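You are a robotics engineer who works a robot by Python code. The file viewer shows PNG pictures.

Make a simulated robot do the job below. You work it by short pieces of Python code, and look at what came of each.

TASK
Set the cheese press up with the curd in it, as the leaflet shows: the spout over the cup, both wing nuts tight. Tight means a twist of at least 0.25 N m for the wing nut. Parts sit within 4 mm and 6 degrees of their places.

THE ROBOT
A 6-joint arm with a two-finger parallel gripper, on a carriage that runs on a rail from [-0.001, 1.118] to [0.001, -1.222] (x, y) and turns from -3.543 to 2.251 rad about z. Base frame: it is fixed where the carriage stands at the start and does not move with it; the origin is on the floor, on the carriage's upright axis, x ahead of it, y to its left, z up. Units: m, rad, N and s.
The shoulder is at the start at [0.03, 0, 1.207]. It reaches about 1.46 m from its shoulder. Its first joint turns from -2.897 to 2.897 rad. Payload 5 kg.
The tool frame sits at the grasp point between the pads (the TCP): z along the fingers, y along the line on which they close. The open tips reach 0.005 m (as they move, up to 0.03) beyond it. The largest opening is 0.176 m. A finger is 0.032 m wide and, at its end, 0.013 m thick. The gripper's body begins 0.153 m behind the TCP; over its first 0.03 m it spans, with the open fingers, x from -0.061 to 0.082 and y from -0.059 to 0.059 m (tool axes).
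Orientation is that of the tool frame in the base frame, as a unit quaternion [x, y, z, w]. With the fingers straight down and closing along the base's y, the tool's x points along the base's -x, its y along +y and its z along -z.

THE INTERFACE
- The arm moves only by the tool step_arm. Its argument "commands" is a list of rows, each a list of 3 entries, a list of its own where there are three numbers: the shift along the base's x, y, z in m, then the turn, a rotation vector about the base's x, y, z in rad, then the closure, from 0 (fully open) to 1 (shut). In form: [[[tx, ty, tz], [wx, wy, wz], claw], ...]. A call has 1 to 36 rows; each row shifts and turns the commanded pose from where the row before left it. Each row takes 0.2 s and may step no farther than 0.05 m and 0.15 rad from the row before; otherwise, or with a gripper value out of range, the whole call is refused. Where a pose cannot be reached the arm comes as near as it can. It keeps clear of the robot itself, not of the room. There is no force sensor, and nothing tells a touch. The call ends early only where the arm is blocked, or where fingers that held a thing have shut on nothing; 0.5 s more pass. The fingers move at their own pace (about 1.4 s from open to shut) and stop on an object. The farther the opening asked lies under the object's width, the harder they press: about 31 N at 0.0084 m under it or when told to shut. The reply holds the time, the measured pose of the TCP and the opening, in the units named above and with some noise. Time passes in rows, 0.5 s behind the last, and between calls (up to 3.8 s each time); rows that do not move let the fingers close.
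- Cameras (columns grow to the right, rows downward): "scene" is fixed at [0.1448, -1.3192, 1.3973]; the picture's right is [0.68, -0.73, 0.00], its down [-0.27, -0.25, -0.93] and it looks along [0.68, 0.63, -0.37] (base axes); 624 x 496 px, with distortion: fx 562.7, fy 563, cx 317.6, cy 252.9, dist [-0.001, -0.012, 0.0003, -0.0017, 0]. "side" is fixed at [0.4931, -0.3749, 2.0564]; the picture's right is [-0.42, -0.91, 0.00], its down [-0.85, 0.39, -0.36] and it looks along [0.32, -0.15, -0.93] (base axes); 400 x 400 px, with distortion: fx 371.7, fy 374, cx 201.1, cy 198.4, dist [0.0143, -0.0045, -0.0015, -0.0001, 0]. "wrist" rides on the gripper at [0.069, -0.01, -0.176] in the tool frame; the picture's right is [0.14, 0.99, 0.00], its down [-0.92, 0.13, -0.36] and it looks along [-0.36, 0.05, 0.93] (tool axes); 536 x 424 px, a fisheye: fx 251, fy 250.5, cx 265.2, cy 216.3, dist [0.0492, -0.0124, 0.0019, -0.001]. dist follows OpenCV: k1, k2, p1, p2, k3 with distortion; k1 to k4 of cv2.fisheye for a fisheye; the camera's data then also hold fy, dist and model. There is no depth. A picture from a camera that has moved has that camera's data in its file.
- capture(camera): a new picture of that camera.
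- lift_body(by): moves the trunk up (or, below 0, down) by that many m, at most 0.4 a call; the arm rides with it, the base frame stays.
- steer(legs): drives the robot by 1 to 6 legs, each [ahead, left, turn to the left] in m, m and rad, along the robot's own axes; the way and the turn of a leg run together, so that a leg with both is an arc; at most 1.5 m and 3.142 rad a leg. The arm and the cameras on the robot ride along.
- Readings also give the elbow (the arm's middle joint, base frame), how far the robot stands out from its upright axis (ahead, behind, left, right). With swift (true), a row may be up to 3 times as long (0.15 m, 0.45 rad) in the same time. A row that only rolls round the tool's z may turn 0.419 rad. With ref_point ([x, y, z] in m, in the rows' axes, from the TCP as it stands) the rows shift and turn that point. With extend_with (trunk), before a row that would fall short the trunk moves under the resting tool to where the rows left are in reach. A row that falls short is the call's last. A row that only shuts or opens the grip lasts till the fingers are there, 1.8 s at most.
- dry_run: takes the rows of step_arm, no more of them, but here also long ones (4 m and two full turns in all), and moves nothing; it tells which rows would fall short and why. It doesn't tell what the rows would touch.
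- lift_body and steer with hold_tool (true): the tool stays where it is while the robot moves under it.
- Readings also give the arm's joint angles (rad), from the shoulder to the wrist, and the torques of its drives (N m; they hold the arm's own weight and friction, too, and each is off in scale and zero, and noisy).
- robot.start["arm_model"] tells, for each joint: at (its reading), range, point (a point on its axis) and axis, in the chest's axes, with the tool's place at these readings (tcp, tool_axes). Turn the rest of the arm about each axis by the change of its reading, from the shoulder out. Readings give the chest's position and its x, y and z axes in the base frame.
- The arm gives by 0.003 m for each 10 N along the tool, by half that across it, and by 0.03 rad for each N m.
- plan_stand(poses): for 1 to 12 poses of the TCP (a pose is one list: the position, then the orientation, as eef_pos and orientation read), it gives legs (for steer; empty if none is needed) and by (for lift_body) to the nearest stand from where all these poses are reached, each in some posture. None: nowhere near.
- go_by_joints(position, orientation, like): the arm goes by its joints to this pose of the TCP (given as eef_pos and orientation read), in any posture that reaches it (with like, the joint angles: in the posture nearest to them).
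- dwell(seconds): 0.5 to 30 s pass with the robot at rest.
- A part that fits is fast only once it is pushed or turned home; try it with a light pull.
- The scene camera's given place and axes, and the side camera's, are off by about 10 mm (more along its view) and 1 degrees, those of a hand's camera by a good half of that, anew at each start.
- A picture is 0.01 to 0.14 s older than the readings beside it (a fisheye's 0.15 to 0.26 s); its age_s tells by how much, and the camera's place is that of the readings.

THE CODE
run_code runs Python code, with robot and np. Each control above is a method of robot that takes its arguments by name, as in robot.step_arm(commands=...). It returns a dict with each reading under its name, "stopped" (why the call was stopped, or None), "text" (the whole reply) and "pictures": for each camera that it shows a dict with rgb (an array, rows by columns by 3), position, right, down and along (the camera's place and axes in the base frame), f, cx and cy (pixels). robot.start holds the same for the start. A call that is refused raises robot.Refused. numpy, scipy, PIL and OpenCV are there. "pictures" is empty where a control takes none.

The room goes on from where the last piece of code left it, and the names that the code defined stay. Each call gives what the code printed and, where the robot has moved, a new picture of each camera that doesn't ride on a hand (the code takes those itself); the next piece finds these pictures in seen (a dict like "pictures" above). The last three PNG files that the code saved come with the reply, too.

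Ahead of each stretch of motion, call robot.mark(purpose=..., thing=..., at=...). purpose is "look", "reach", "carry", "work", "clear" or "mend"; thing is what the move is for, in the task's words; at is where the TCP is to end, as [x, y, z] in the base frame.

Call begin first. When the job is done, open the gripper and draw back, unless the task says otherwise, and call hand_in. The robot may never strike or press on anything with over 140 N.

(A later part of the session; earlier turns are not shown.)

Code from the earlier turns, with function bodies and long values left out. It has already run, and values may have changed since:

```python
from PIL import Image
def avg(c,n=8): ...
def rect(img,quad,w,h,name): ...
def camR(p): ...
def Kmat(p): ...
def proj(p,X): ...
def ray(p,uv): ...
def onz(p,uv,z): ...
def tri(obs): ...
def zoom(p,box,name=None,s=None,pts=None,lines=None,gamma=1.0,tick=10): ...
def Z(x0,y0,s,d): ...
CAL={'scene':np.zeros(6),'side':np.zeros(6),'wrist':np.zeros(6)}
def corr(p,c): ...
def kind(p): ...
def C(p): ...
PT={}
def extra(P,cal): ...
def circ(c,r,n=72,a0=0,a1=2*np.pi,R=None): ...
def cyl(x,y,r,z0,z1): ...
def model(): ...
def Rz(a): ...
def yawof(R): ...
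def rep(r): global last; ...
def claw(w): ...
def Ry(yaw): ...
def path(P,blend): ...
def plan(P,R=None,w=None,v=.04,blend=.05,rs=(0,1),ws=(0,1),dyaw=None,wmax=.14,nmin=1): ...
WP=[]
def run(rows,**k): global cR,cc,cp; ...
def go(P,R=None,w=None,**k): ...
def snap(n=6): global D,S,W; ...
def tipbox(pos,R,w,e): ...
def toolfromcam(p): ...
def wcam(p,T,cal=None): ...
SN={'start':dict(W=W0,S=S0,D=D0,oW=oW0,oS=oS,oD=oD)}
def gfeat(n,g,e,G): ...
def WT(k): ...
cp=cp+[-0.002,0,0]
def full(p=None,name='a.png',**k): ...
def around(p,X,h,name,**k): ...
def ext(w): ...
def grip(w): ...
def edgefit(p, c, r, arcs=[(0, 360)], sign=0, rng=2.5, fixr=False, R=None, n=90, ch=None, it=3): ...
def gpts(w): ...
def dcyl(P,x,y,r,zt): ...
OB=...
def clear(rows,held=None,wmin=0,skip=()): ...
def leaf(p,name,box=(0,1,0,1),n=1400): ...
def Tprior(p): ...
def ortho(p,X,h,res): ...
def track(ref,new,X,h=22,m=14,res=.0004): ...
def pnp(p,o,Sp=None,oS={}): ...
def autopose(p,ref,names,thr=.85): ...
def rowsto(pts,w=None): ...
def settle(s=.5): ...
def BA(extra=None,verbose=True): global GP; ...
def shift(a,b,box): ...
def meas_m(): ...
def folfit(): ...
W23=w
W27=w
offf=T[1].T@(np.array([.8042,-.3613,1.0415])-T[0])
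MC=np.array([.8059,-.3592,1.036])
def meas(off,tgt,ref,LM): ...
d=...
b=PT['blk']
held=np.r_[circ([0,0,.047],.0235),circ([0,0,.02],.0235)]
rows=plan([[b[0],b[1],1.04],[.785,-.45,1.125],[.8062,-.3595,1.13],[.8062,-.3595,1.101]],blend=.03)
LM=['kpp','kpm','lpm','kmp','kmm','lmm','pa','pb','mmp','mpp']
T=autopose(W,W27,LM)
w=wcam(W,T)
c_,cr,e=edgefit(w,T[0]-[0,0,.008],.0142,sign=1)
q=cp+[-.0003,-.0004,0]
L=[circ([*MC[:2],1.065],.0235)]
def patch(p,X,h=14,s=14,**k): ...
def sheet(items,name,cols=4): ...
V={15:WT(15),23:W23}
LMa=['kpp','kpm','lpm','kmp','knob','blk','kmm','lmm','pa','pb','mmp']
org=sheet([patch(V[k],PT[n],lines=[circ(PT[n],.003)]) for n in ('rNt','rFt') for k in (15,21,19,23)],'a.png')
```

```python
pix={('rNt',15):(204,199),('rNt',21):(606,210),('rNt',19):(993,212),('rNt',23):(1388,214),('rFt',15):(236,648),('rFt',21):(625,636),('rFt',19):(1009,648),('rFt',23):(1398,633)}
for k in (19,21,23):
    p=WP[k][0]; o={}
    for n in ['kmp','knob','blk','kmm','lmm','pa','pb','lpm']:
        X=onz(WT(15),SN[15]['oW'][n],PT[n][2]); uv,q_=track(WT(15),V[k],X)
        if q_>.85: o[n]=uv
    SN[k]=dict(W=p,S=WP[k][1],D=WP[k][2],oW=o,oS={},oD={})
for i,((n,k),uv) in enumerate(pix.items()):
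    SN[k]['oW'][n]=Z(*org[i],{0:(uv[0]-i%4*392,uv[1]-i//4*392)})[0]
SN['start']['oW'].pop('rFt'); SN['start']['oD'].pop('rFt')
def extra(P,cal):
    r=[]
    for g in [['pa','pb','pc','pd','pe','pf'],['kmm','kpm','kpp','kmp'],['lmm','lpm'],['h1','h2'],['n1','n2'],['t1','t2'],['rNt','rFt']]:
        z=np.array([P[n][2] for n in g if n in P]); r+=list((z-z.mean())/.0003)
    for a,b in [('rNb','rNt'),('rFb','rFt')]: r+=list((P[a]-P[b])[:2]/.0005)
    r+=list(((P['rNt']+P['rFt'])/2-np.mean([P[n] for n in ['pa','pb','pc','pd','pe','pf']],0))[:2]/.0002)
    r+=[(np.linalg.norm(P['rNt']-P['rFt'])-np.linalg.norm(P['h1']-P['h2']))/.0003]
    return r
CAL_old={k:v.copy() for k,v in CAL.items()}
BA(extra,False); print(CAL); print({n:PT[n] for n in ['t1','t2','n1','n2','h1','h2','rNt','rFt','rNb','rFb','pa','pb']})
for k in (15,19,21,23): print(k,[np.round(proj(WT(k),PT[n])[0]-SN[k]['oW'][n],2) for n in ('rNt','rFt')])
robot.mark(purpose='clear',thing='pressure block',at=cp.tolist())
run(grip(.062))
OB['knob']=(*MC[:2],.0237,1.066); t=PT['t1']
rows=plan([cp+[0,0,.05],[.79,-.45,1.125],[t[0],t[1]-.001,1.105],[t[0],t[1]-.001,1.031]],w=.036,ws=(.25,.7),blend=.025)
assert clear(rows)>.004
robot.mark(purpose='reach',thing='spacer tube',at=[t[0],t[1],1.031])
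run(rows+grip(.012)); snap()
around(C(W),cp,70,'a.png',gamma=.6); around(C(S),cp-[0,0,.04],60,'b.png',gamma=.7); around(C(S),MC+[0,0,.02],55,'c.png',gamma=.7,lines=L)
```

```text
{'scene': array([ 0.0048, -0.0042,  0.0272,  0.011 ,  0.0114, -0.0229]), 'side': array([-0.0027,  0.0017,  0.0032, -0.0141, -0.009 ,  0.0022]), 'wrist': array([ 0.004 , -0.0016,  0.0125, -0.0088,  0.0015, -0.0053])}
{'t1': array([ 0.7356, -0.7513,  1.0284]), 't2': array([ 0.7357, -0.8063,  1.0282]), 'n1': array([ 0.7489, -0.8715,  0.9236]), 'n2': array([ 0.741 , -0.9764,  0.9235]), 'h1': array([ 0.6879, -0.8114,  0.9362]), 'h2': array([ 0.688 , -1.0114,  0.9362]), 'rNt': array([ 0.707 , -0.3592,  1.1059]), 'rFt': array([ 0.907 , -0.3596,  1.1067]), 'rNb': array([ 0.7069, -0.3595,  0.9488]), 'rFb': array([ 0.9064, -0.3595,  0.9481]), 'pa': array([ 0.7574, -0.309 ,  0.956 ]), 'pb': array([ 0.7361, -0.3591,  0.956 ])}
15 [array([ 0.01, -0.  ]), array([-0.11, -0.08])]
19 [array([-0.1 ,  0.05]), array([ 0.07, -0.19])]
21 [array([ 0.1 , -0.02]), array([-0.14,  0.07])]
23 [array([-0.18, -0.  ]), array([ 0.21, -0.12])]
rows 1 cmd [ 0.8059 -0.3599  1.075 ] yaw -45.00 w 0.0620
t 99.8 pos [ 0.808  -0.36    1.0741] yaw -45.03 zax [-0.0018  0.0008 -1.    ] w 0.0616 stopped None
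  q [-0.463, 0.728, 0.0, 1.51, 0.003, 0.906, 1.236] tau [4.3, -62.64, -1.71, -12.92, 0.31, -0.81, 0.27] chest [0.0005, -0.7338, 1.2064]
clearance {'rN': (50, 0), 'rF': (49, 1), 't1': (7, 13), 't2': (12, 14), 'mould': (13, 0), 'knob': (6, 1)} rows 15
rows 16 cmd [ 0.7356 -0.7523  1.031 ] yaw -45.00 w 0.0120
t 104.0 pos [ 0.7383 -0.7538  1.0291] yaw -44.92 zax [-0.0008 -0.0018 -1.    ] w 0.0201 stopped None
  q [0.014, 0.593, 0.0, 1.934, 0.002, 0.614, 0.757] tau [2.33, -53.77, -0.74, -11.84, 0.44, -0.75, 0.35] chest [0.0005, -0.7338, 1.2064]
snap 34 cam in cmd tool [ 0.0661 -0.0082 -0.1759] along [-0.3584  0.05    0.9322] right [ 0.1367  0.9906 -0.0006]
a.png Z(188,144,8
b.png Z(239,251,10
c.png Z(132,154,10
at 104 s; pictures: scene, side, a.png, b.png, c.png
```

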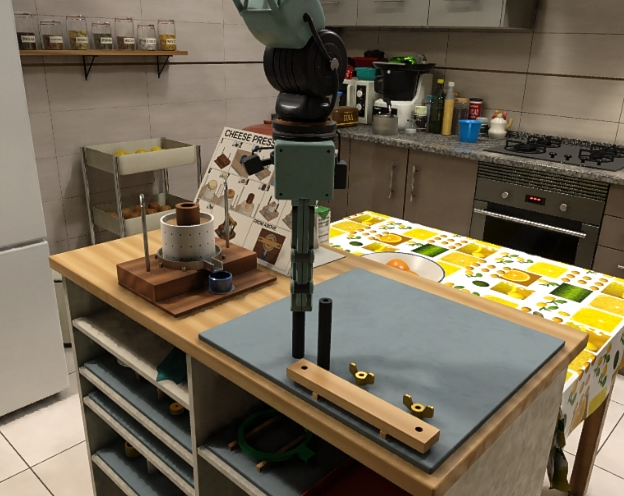

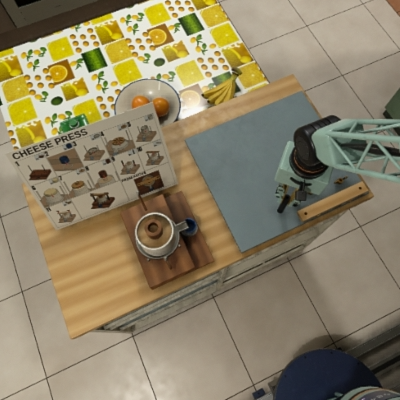

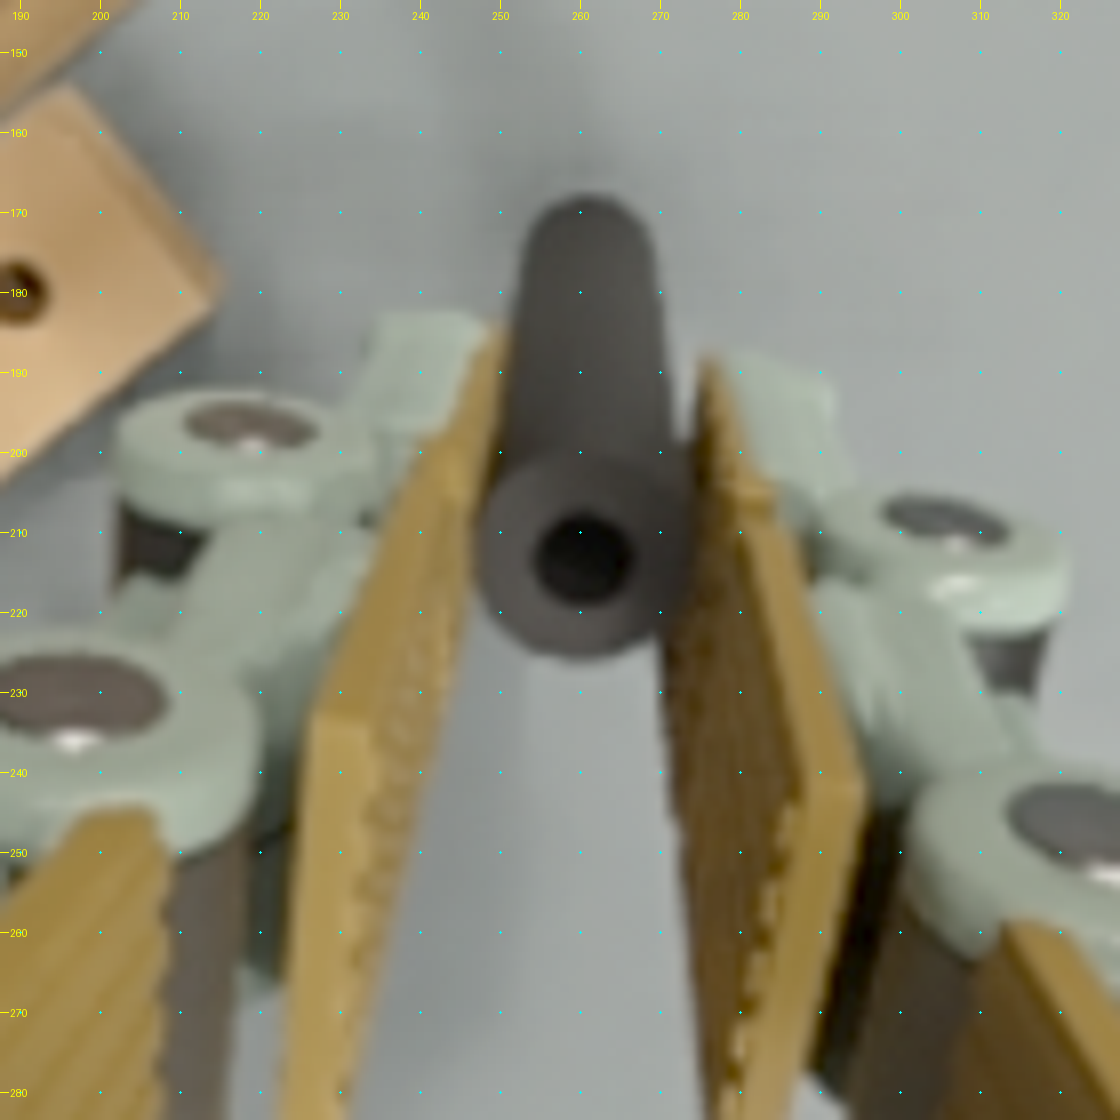

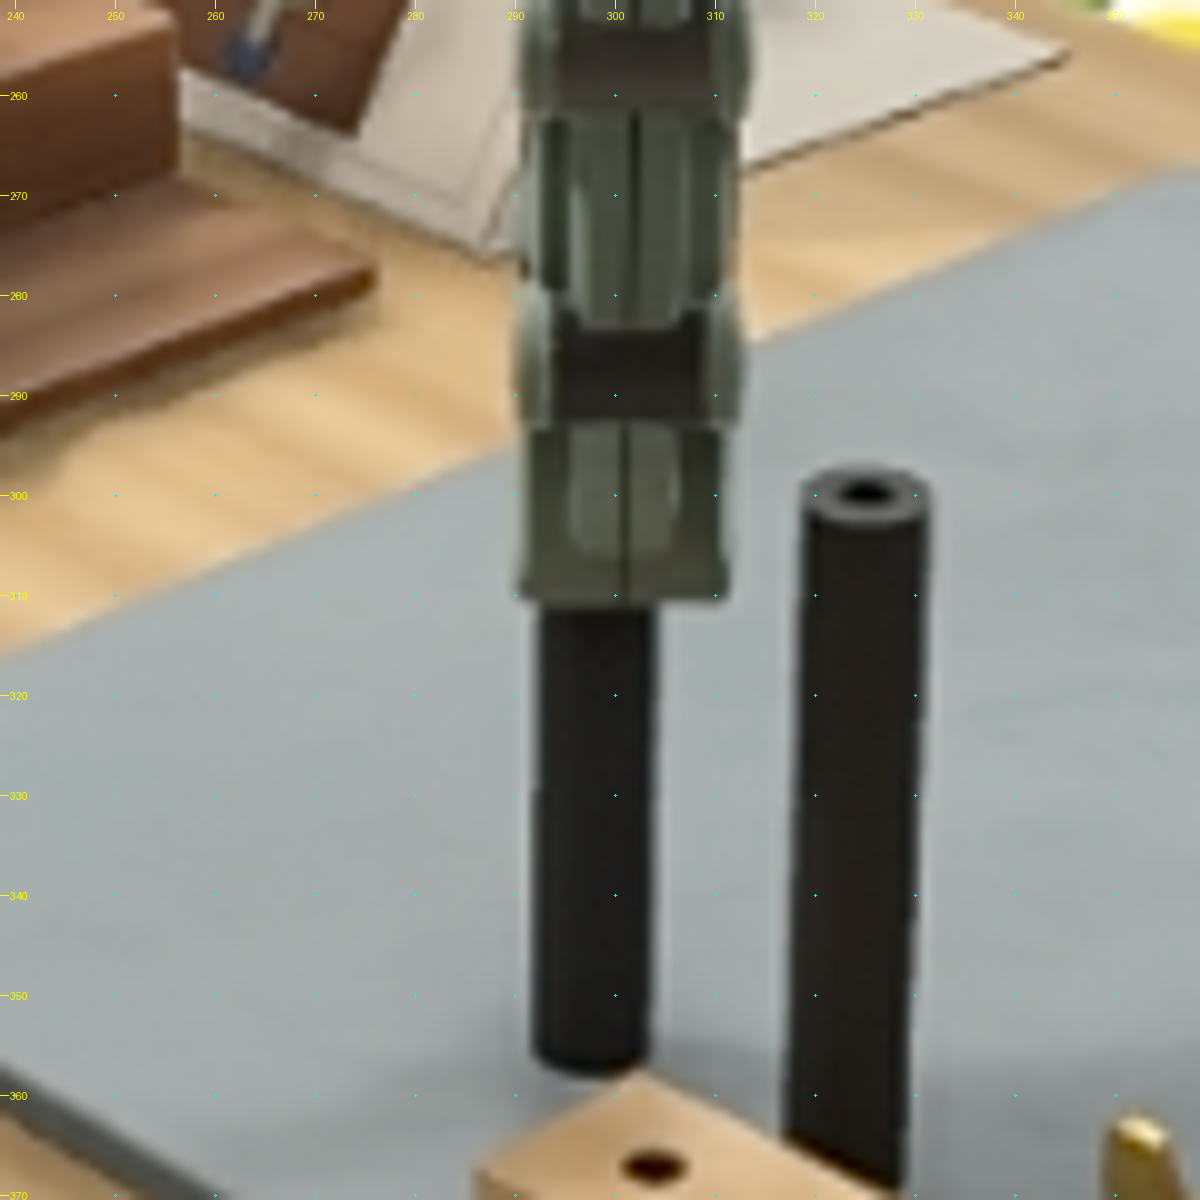

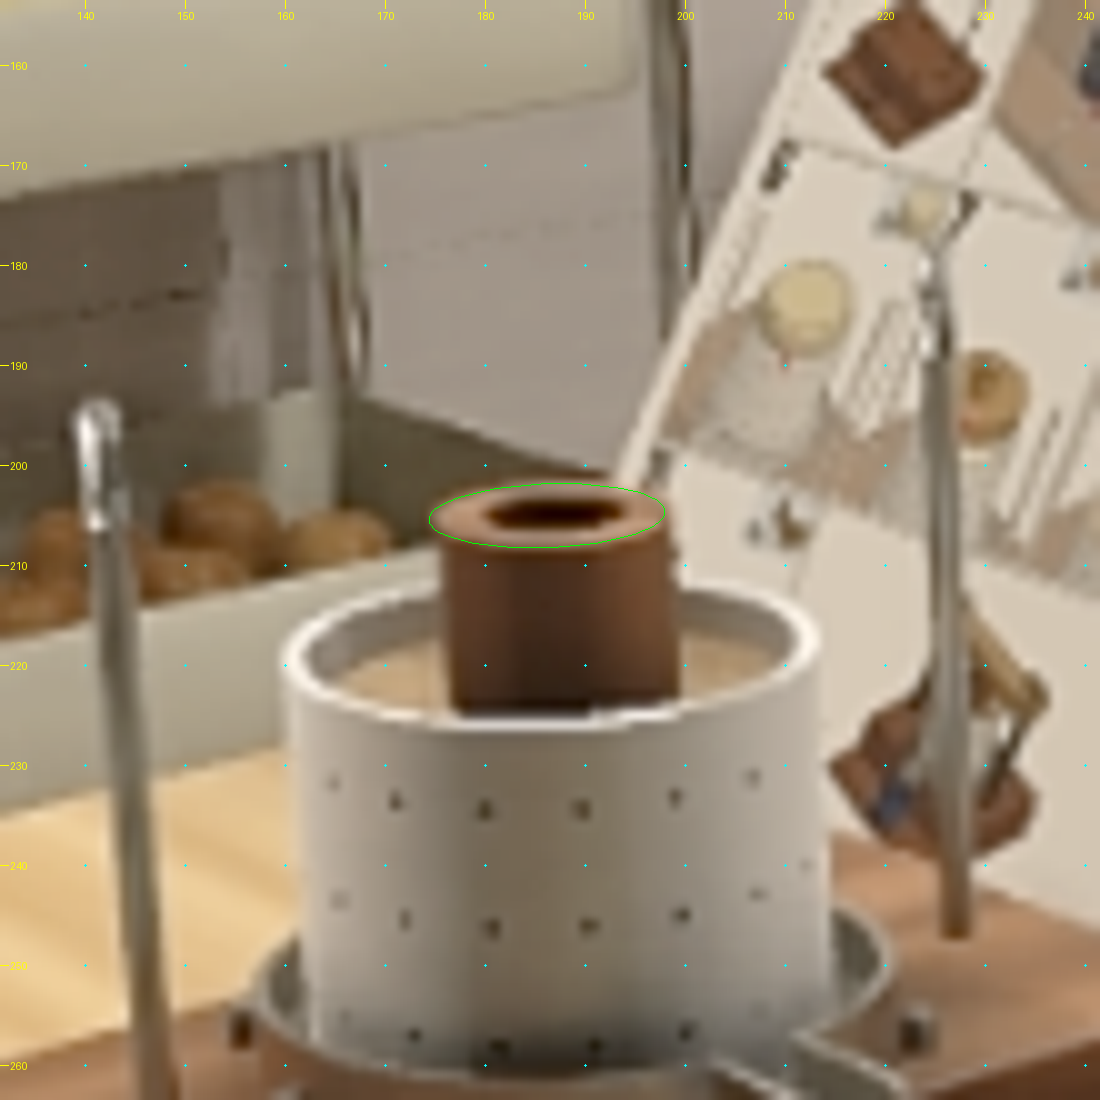

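```python
OB.pop('t1'); rF=PT['rFt']; rN=PT['rNt']
held=np.concatenate([circ([.003,0,z],.01,12) for z in (.03,.06,.09,.119)])
q=np.array([rF[0]+.0018,rF[1]-.0028,1.2325])
rows=plan([cp+[0,0,.06],[q[0]-.02,q[1]-.06,1.26],[q[0],q[1],1.26],q],blend=.03)
assert clear(rows,held,.02)>.004
robot.mark(purpose='carry',thing='spacer tube',at=[q[0],q[1],1.069])
run(rows); settle(); snap(12)
T=autopose(W,W27,LM); w=wcam(W,T)
def tubefit(w,T,dz=.002):
    top,r,e=edgefit(w,T[0]+T[1]@[.003,0,dz],.0046,sign=1); bot,r2,e2=edgefit(w,top-[0,0,.1175],.0099,arcs=[(55,215)],sign=1); print('top',top,r,e,'bot',bot,r2,e2)
    return top,bot
top,bot=tubefit(w,T)
def tl(top,bot,p):
    v=bot-p['position']; n=np.cross(v,[0,0,1]); n/=np.linalg.norm(n); return [circ(top,.01),circ(bot,.01),[top+n*.01,bot+n*.01],[top-n*.01,bot-n*.01]]
def rl(r,p):
    v=r-p['position']; n=np.cross(v,[0,0,1]); n/=np.linalg.norm(n); return [circ(r,.003)]+[[r+s*n*.004,r+s*n*.004-[0,0,.157]] for s in (1,-1)]
full(w,pts=[PT[n] for n in LM+['rNt','rFt']]); around(w,rF,40,'b.png',gamma=.6,lines=tl(top,bot,w)+rl(rF,w)); around(C(S),rF,40,'c.png',gamma=.7,lines=tl(top,bot,C(S))+rl(rF,C(S)))
```

```text
clearance {'rF': (10, 14), 't2': (12, 0)} rows 15
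rows 15 cmd [ 0.9088 -0.3624  1.2325] yaw -45.00 w 0.0120
t 107.5 pos [ 0.9097 -0.3611  1.2299] yaw -44.92 zax [-0.0008 -0.0018 -1.    ] w 0.0201 stopped None
  q [-0.415, 0.782, 0.0, 1.042, 0.0, 1.318, 1.187] tau [2.72, -65.42, -3.65, -16.23, 0.19, -0.64, 0.42] chest [0.0003, -0.7339, 1.2065]
t 108.0 pos [ 0.9096 -0.3612  1.2295] yaw -44.92 zax [-0.0008 -0.0018 -1.    ] w 0.0201 stopped None
  q [-0.415, 0.78, 0.0, 1.044, 0.0, 1.316, 1.187] tau [1.26, -69.39, -2.34, -13.94, 0.23, -0.44, 0.49] chest [0.0005, -0.7338, 1.2064]
snap 35 cam in cmd tool [ 0.0699 -0.0082 -0.174 ] along [-0.3591  0.0512  0.9319] right [ 0.1383  0.9904 -0.0011]
pnp T [ 0.9097 -0.3609  1.2292] yaw -45.00 zax [ 0.0006  0.0003 -1.    ] -prior [ 0.2  0.1 -0.9  1.1 -0.2 -0.8] -cmd [ 0.9  1.5 -3.3] {'kmp': [0.2, -0.0], 'kmm': [-0.2, 0.3], 'lmm': [0.1, 0.1], 'mmp': [0.0, -0.2], 'mpp': [-0.1, -0.5]}
top [ 0.9082 -0.3587  1.2272] 0.004449316300230003 0.06895846887477686 bot [ 0.906  -0.3586  1.1097] 0.009121075765319776 0.057457410852837024
b.png Z(221,136,15
c.png Z(185,137,15
at 108 s; pictures: scene, side, a.png, b.png, c.png
```

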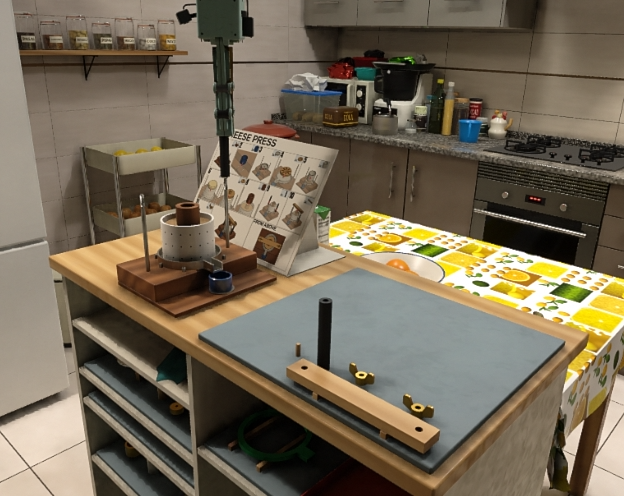

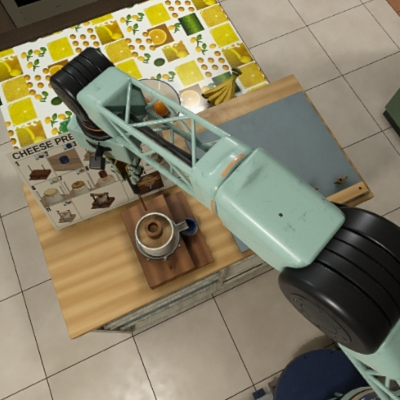

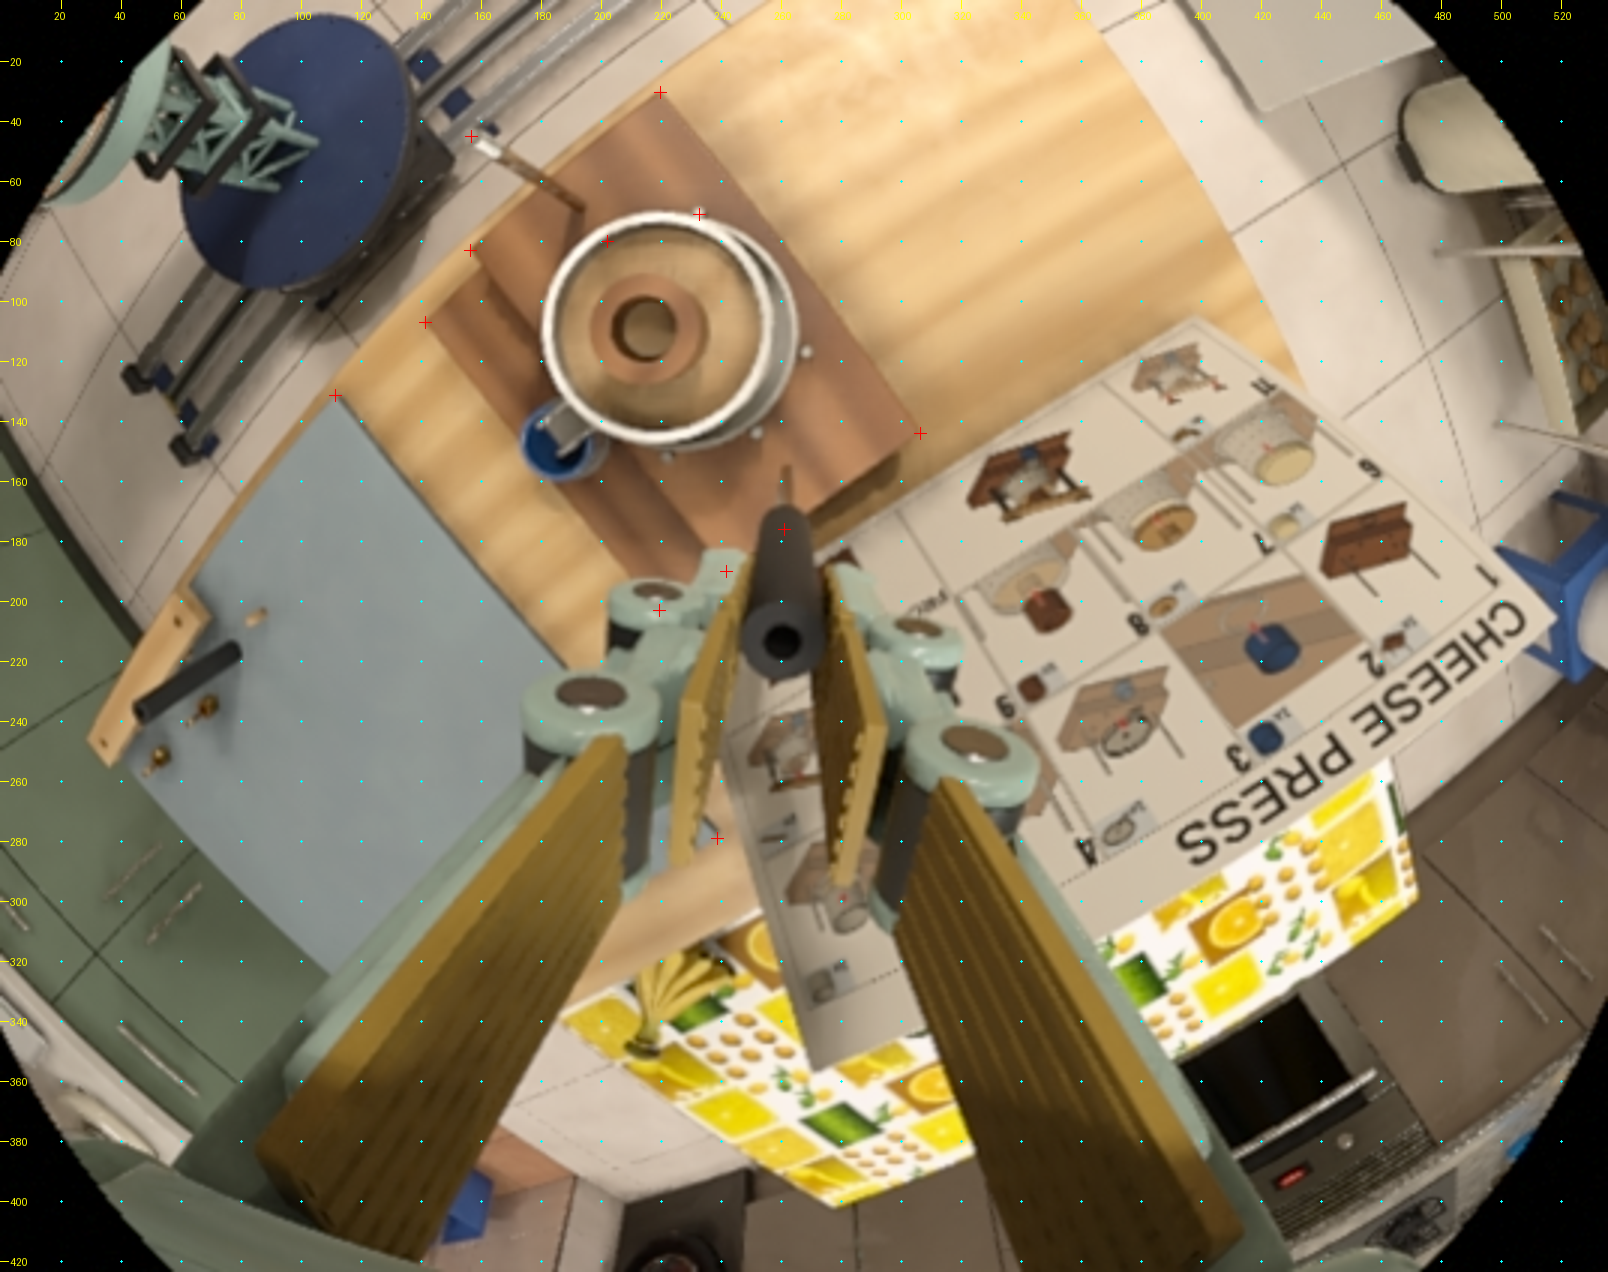

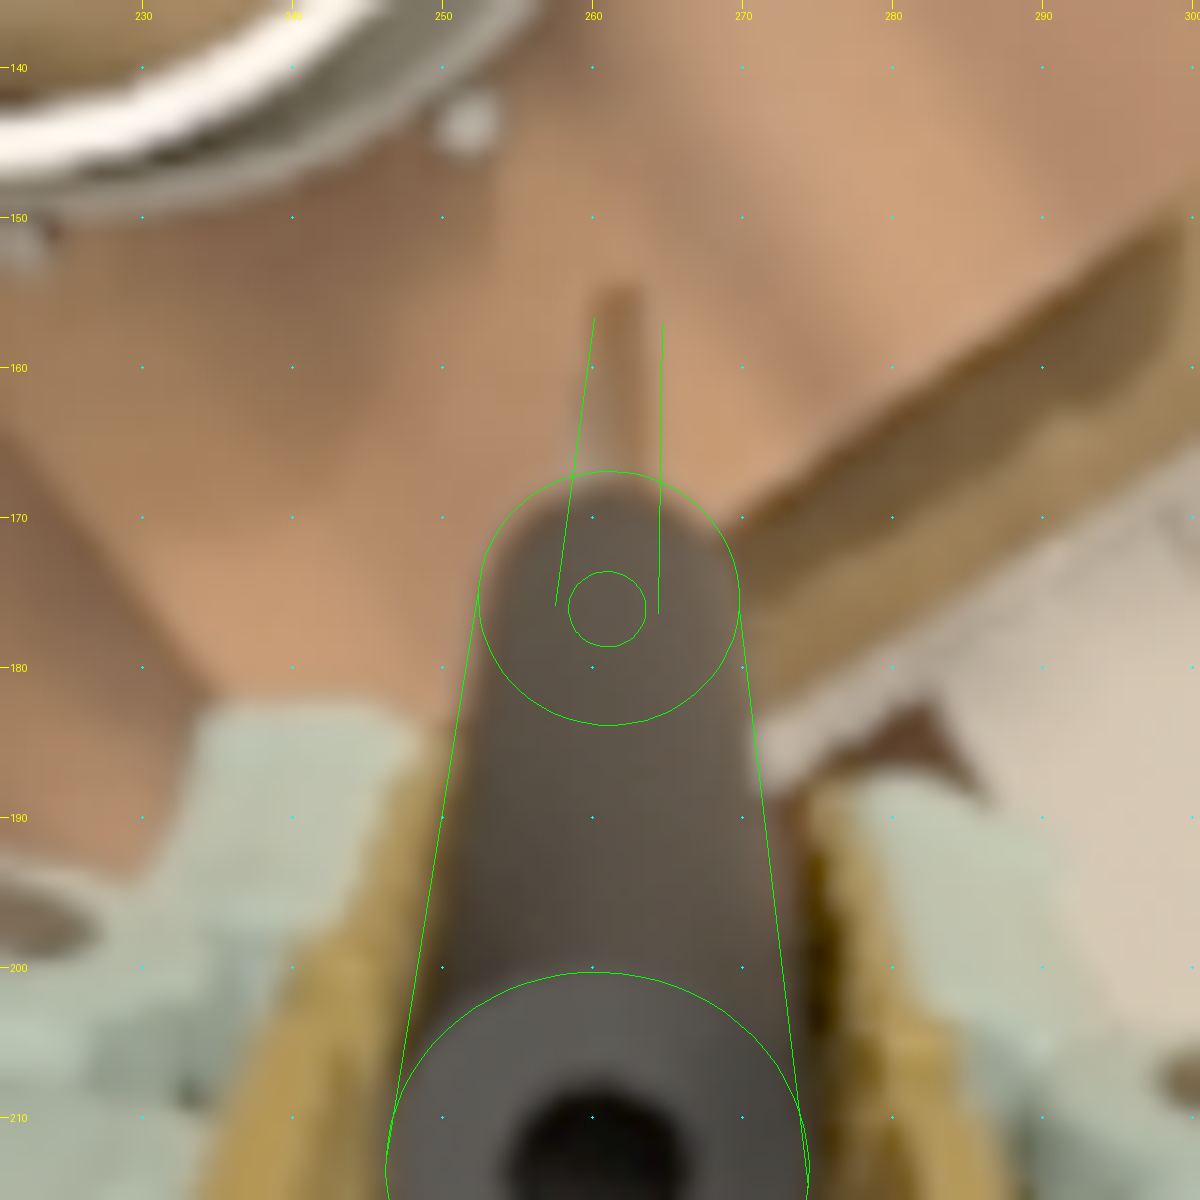

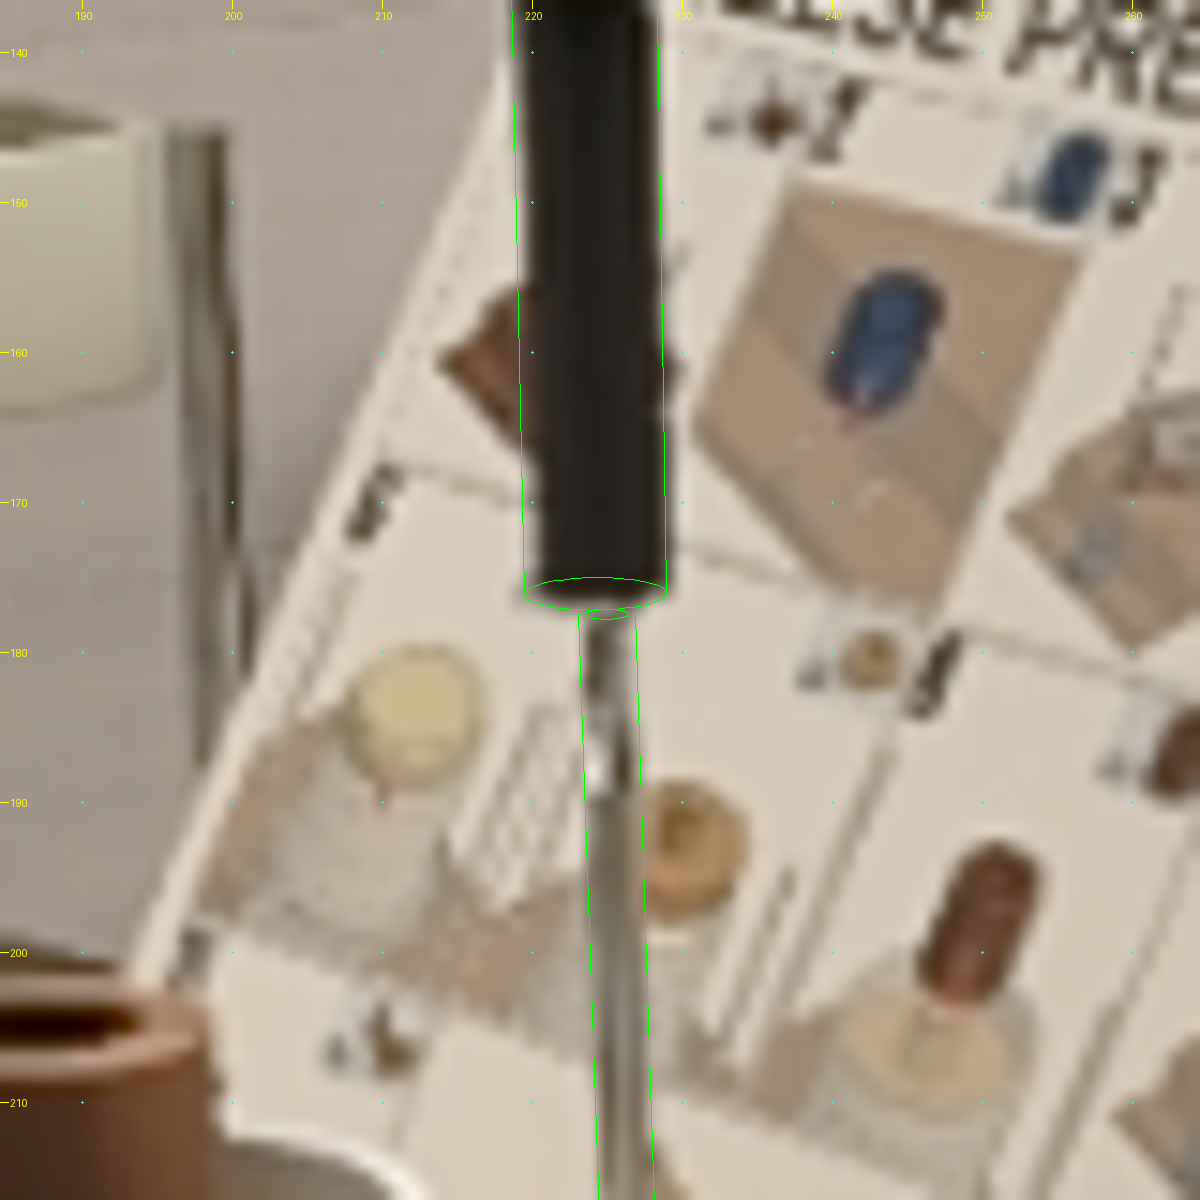

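```python
W35=w
q=cp+[.0001,-.0007,0]
robot.mark(purpose='carry',thing='spacer tube',at=[q[0],q[1],1.069])
run(rowsto([q-[0,0,.001],q-[0,0,.005],q-[0,0,.010]]))
snap(); around(C(W),rF,50,'b.png',gamma=.6); around(C(S),rF,40,'c.png',gamma=.7,lines=rl(rF,C(S)))
```

```text
rows 3 cmd [ 0.9089 -0.3631  1.2225] yaw -45.00 w 0.0120
t 108.9 pos [ 0.9099 -0.3616  1.2213] yaw -44.92 zax [-0.0034 -0.0029 -1.    ] w 0.0201 stopped None
  q [-0.414, 0.784, 0.0, 1.056, 0.0, 1.304, 1.185] tau [3.35, -69.59, -1.22, -15.0, 0.39, -1.09, 0.39] chest [0.0006, -0.7338, 1.2064]
snap 36 cam in cmd tool [ 0.0697 -0.0075 -0.1757] along [-0.3581  0.0482  0.9324] right [0.1384 0.9904 0.002 ]
b.png Z(212,127,12
c.png Z(185,137,15
at 109 s; pictures: scene, side, b.png, c.png
```

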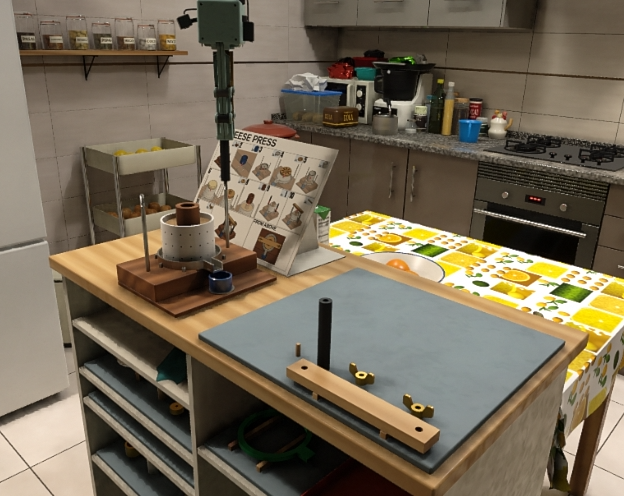

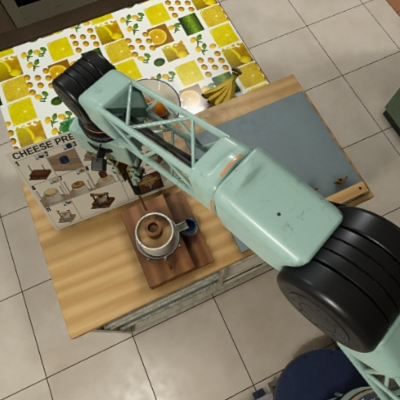

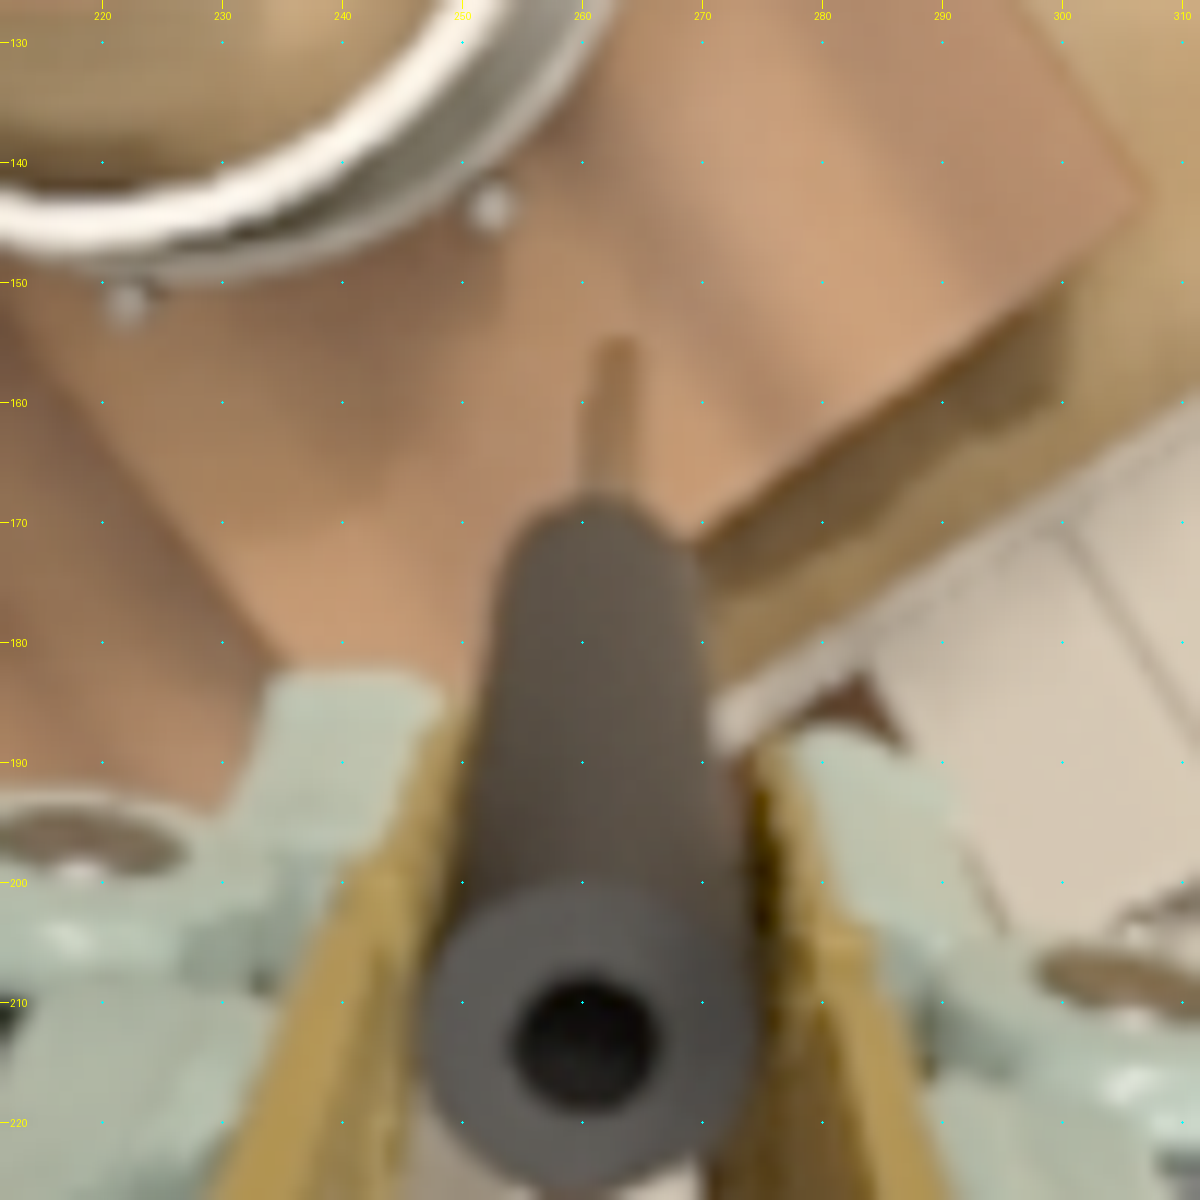

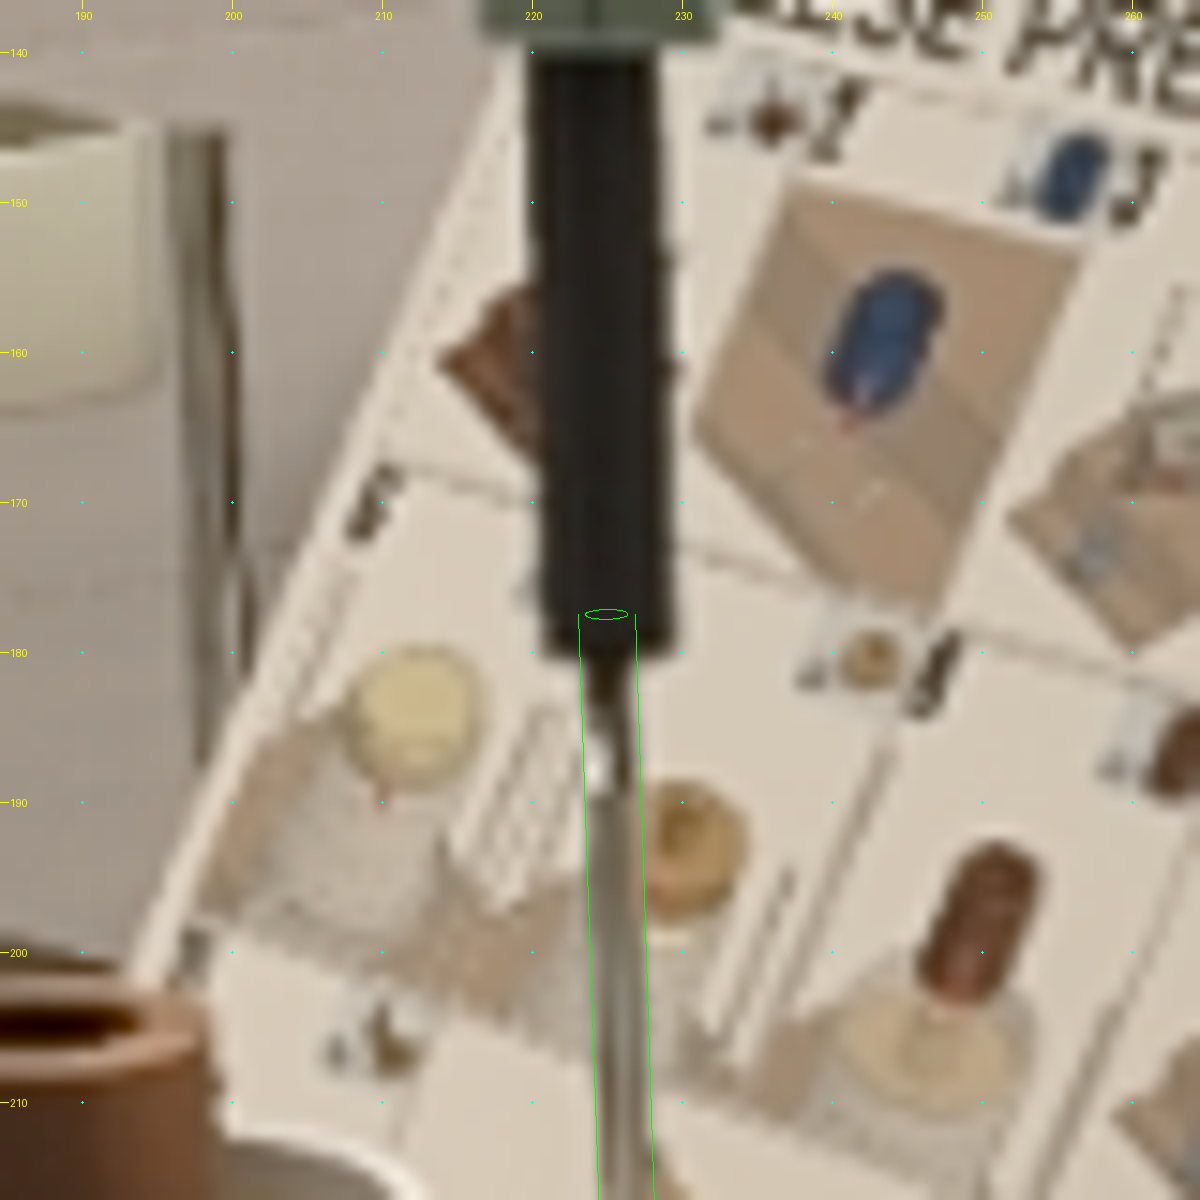

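```python
q=cp+[-.0012,-.0003,0]
rows=rowsto([[*q[:2],z] for z in (1.216,1.203,1.185,1.165,1.145,1.125,1.105,1.088,1.076,1.0695)])
rows[0][1]=[.003,-.010,0]
robot.mark(purpose='carry',thing='spacer tube',at=[q[0],q[1],1.0695])
run(rows)
snap(); around(C(W),cp,70,'b.png',gamma=.6); around(C(S),rF-[0,0,.08],50,'c.png',gamma=.7,lines=[circ([*rF[:2],.9485],.01)])
```

```text
rows 10 cmd [ 0.9077 -0.3634  1.0695] yaw -45.00 w 0.0120
t 111.4 pos [ 0.909  -0.3634  1.0682] yaw -45.03 zax [ 0.0115  0.0017 -0.9999] w 0.0201 stopped None
  q [-0.415, 0.857, 0.0, 1.237, -0.003, 1.037, 1.189] tau [5.66, -70.61, -1.83, -13.85, 0.1, 0.42, 0.24] chest [0.0007, -0.7338, 1.2064]
snap 37 cam in cmd tool [ 0.069  -0.0072 -0.1759] along [-0.358   0.0484  0.9325] right [0.1386 0.9904 0.0018]
b.png Z(186,148,8
c.png Z(176,163,12
at 111 s; pictures: scene, side, b.png, c.png
```

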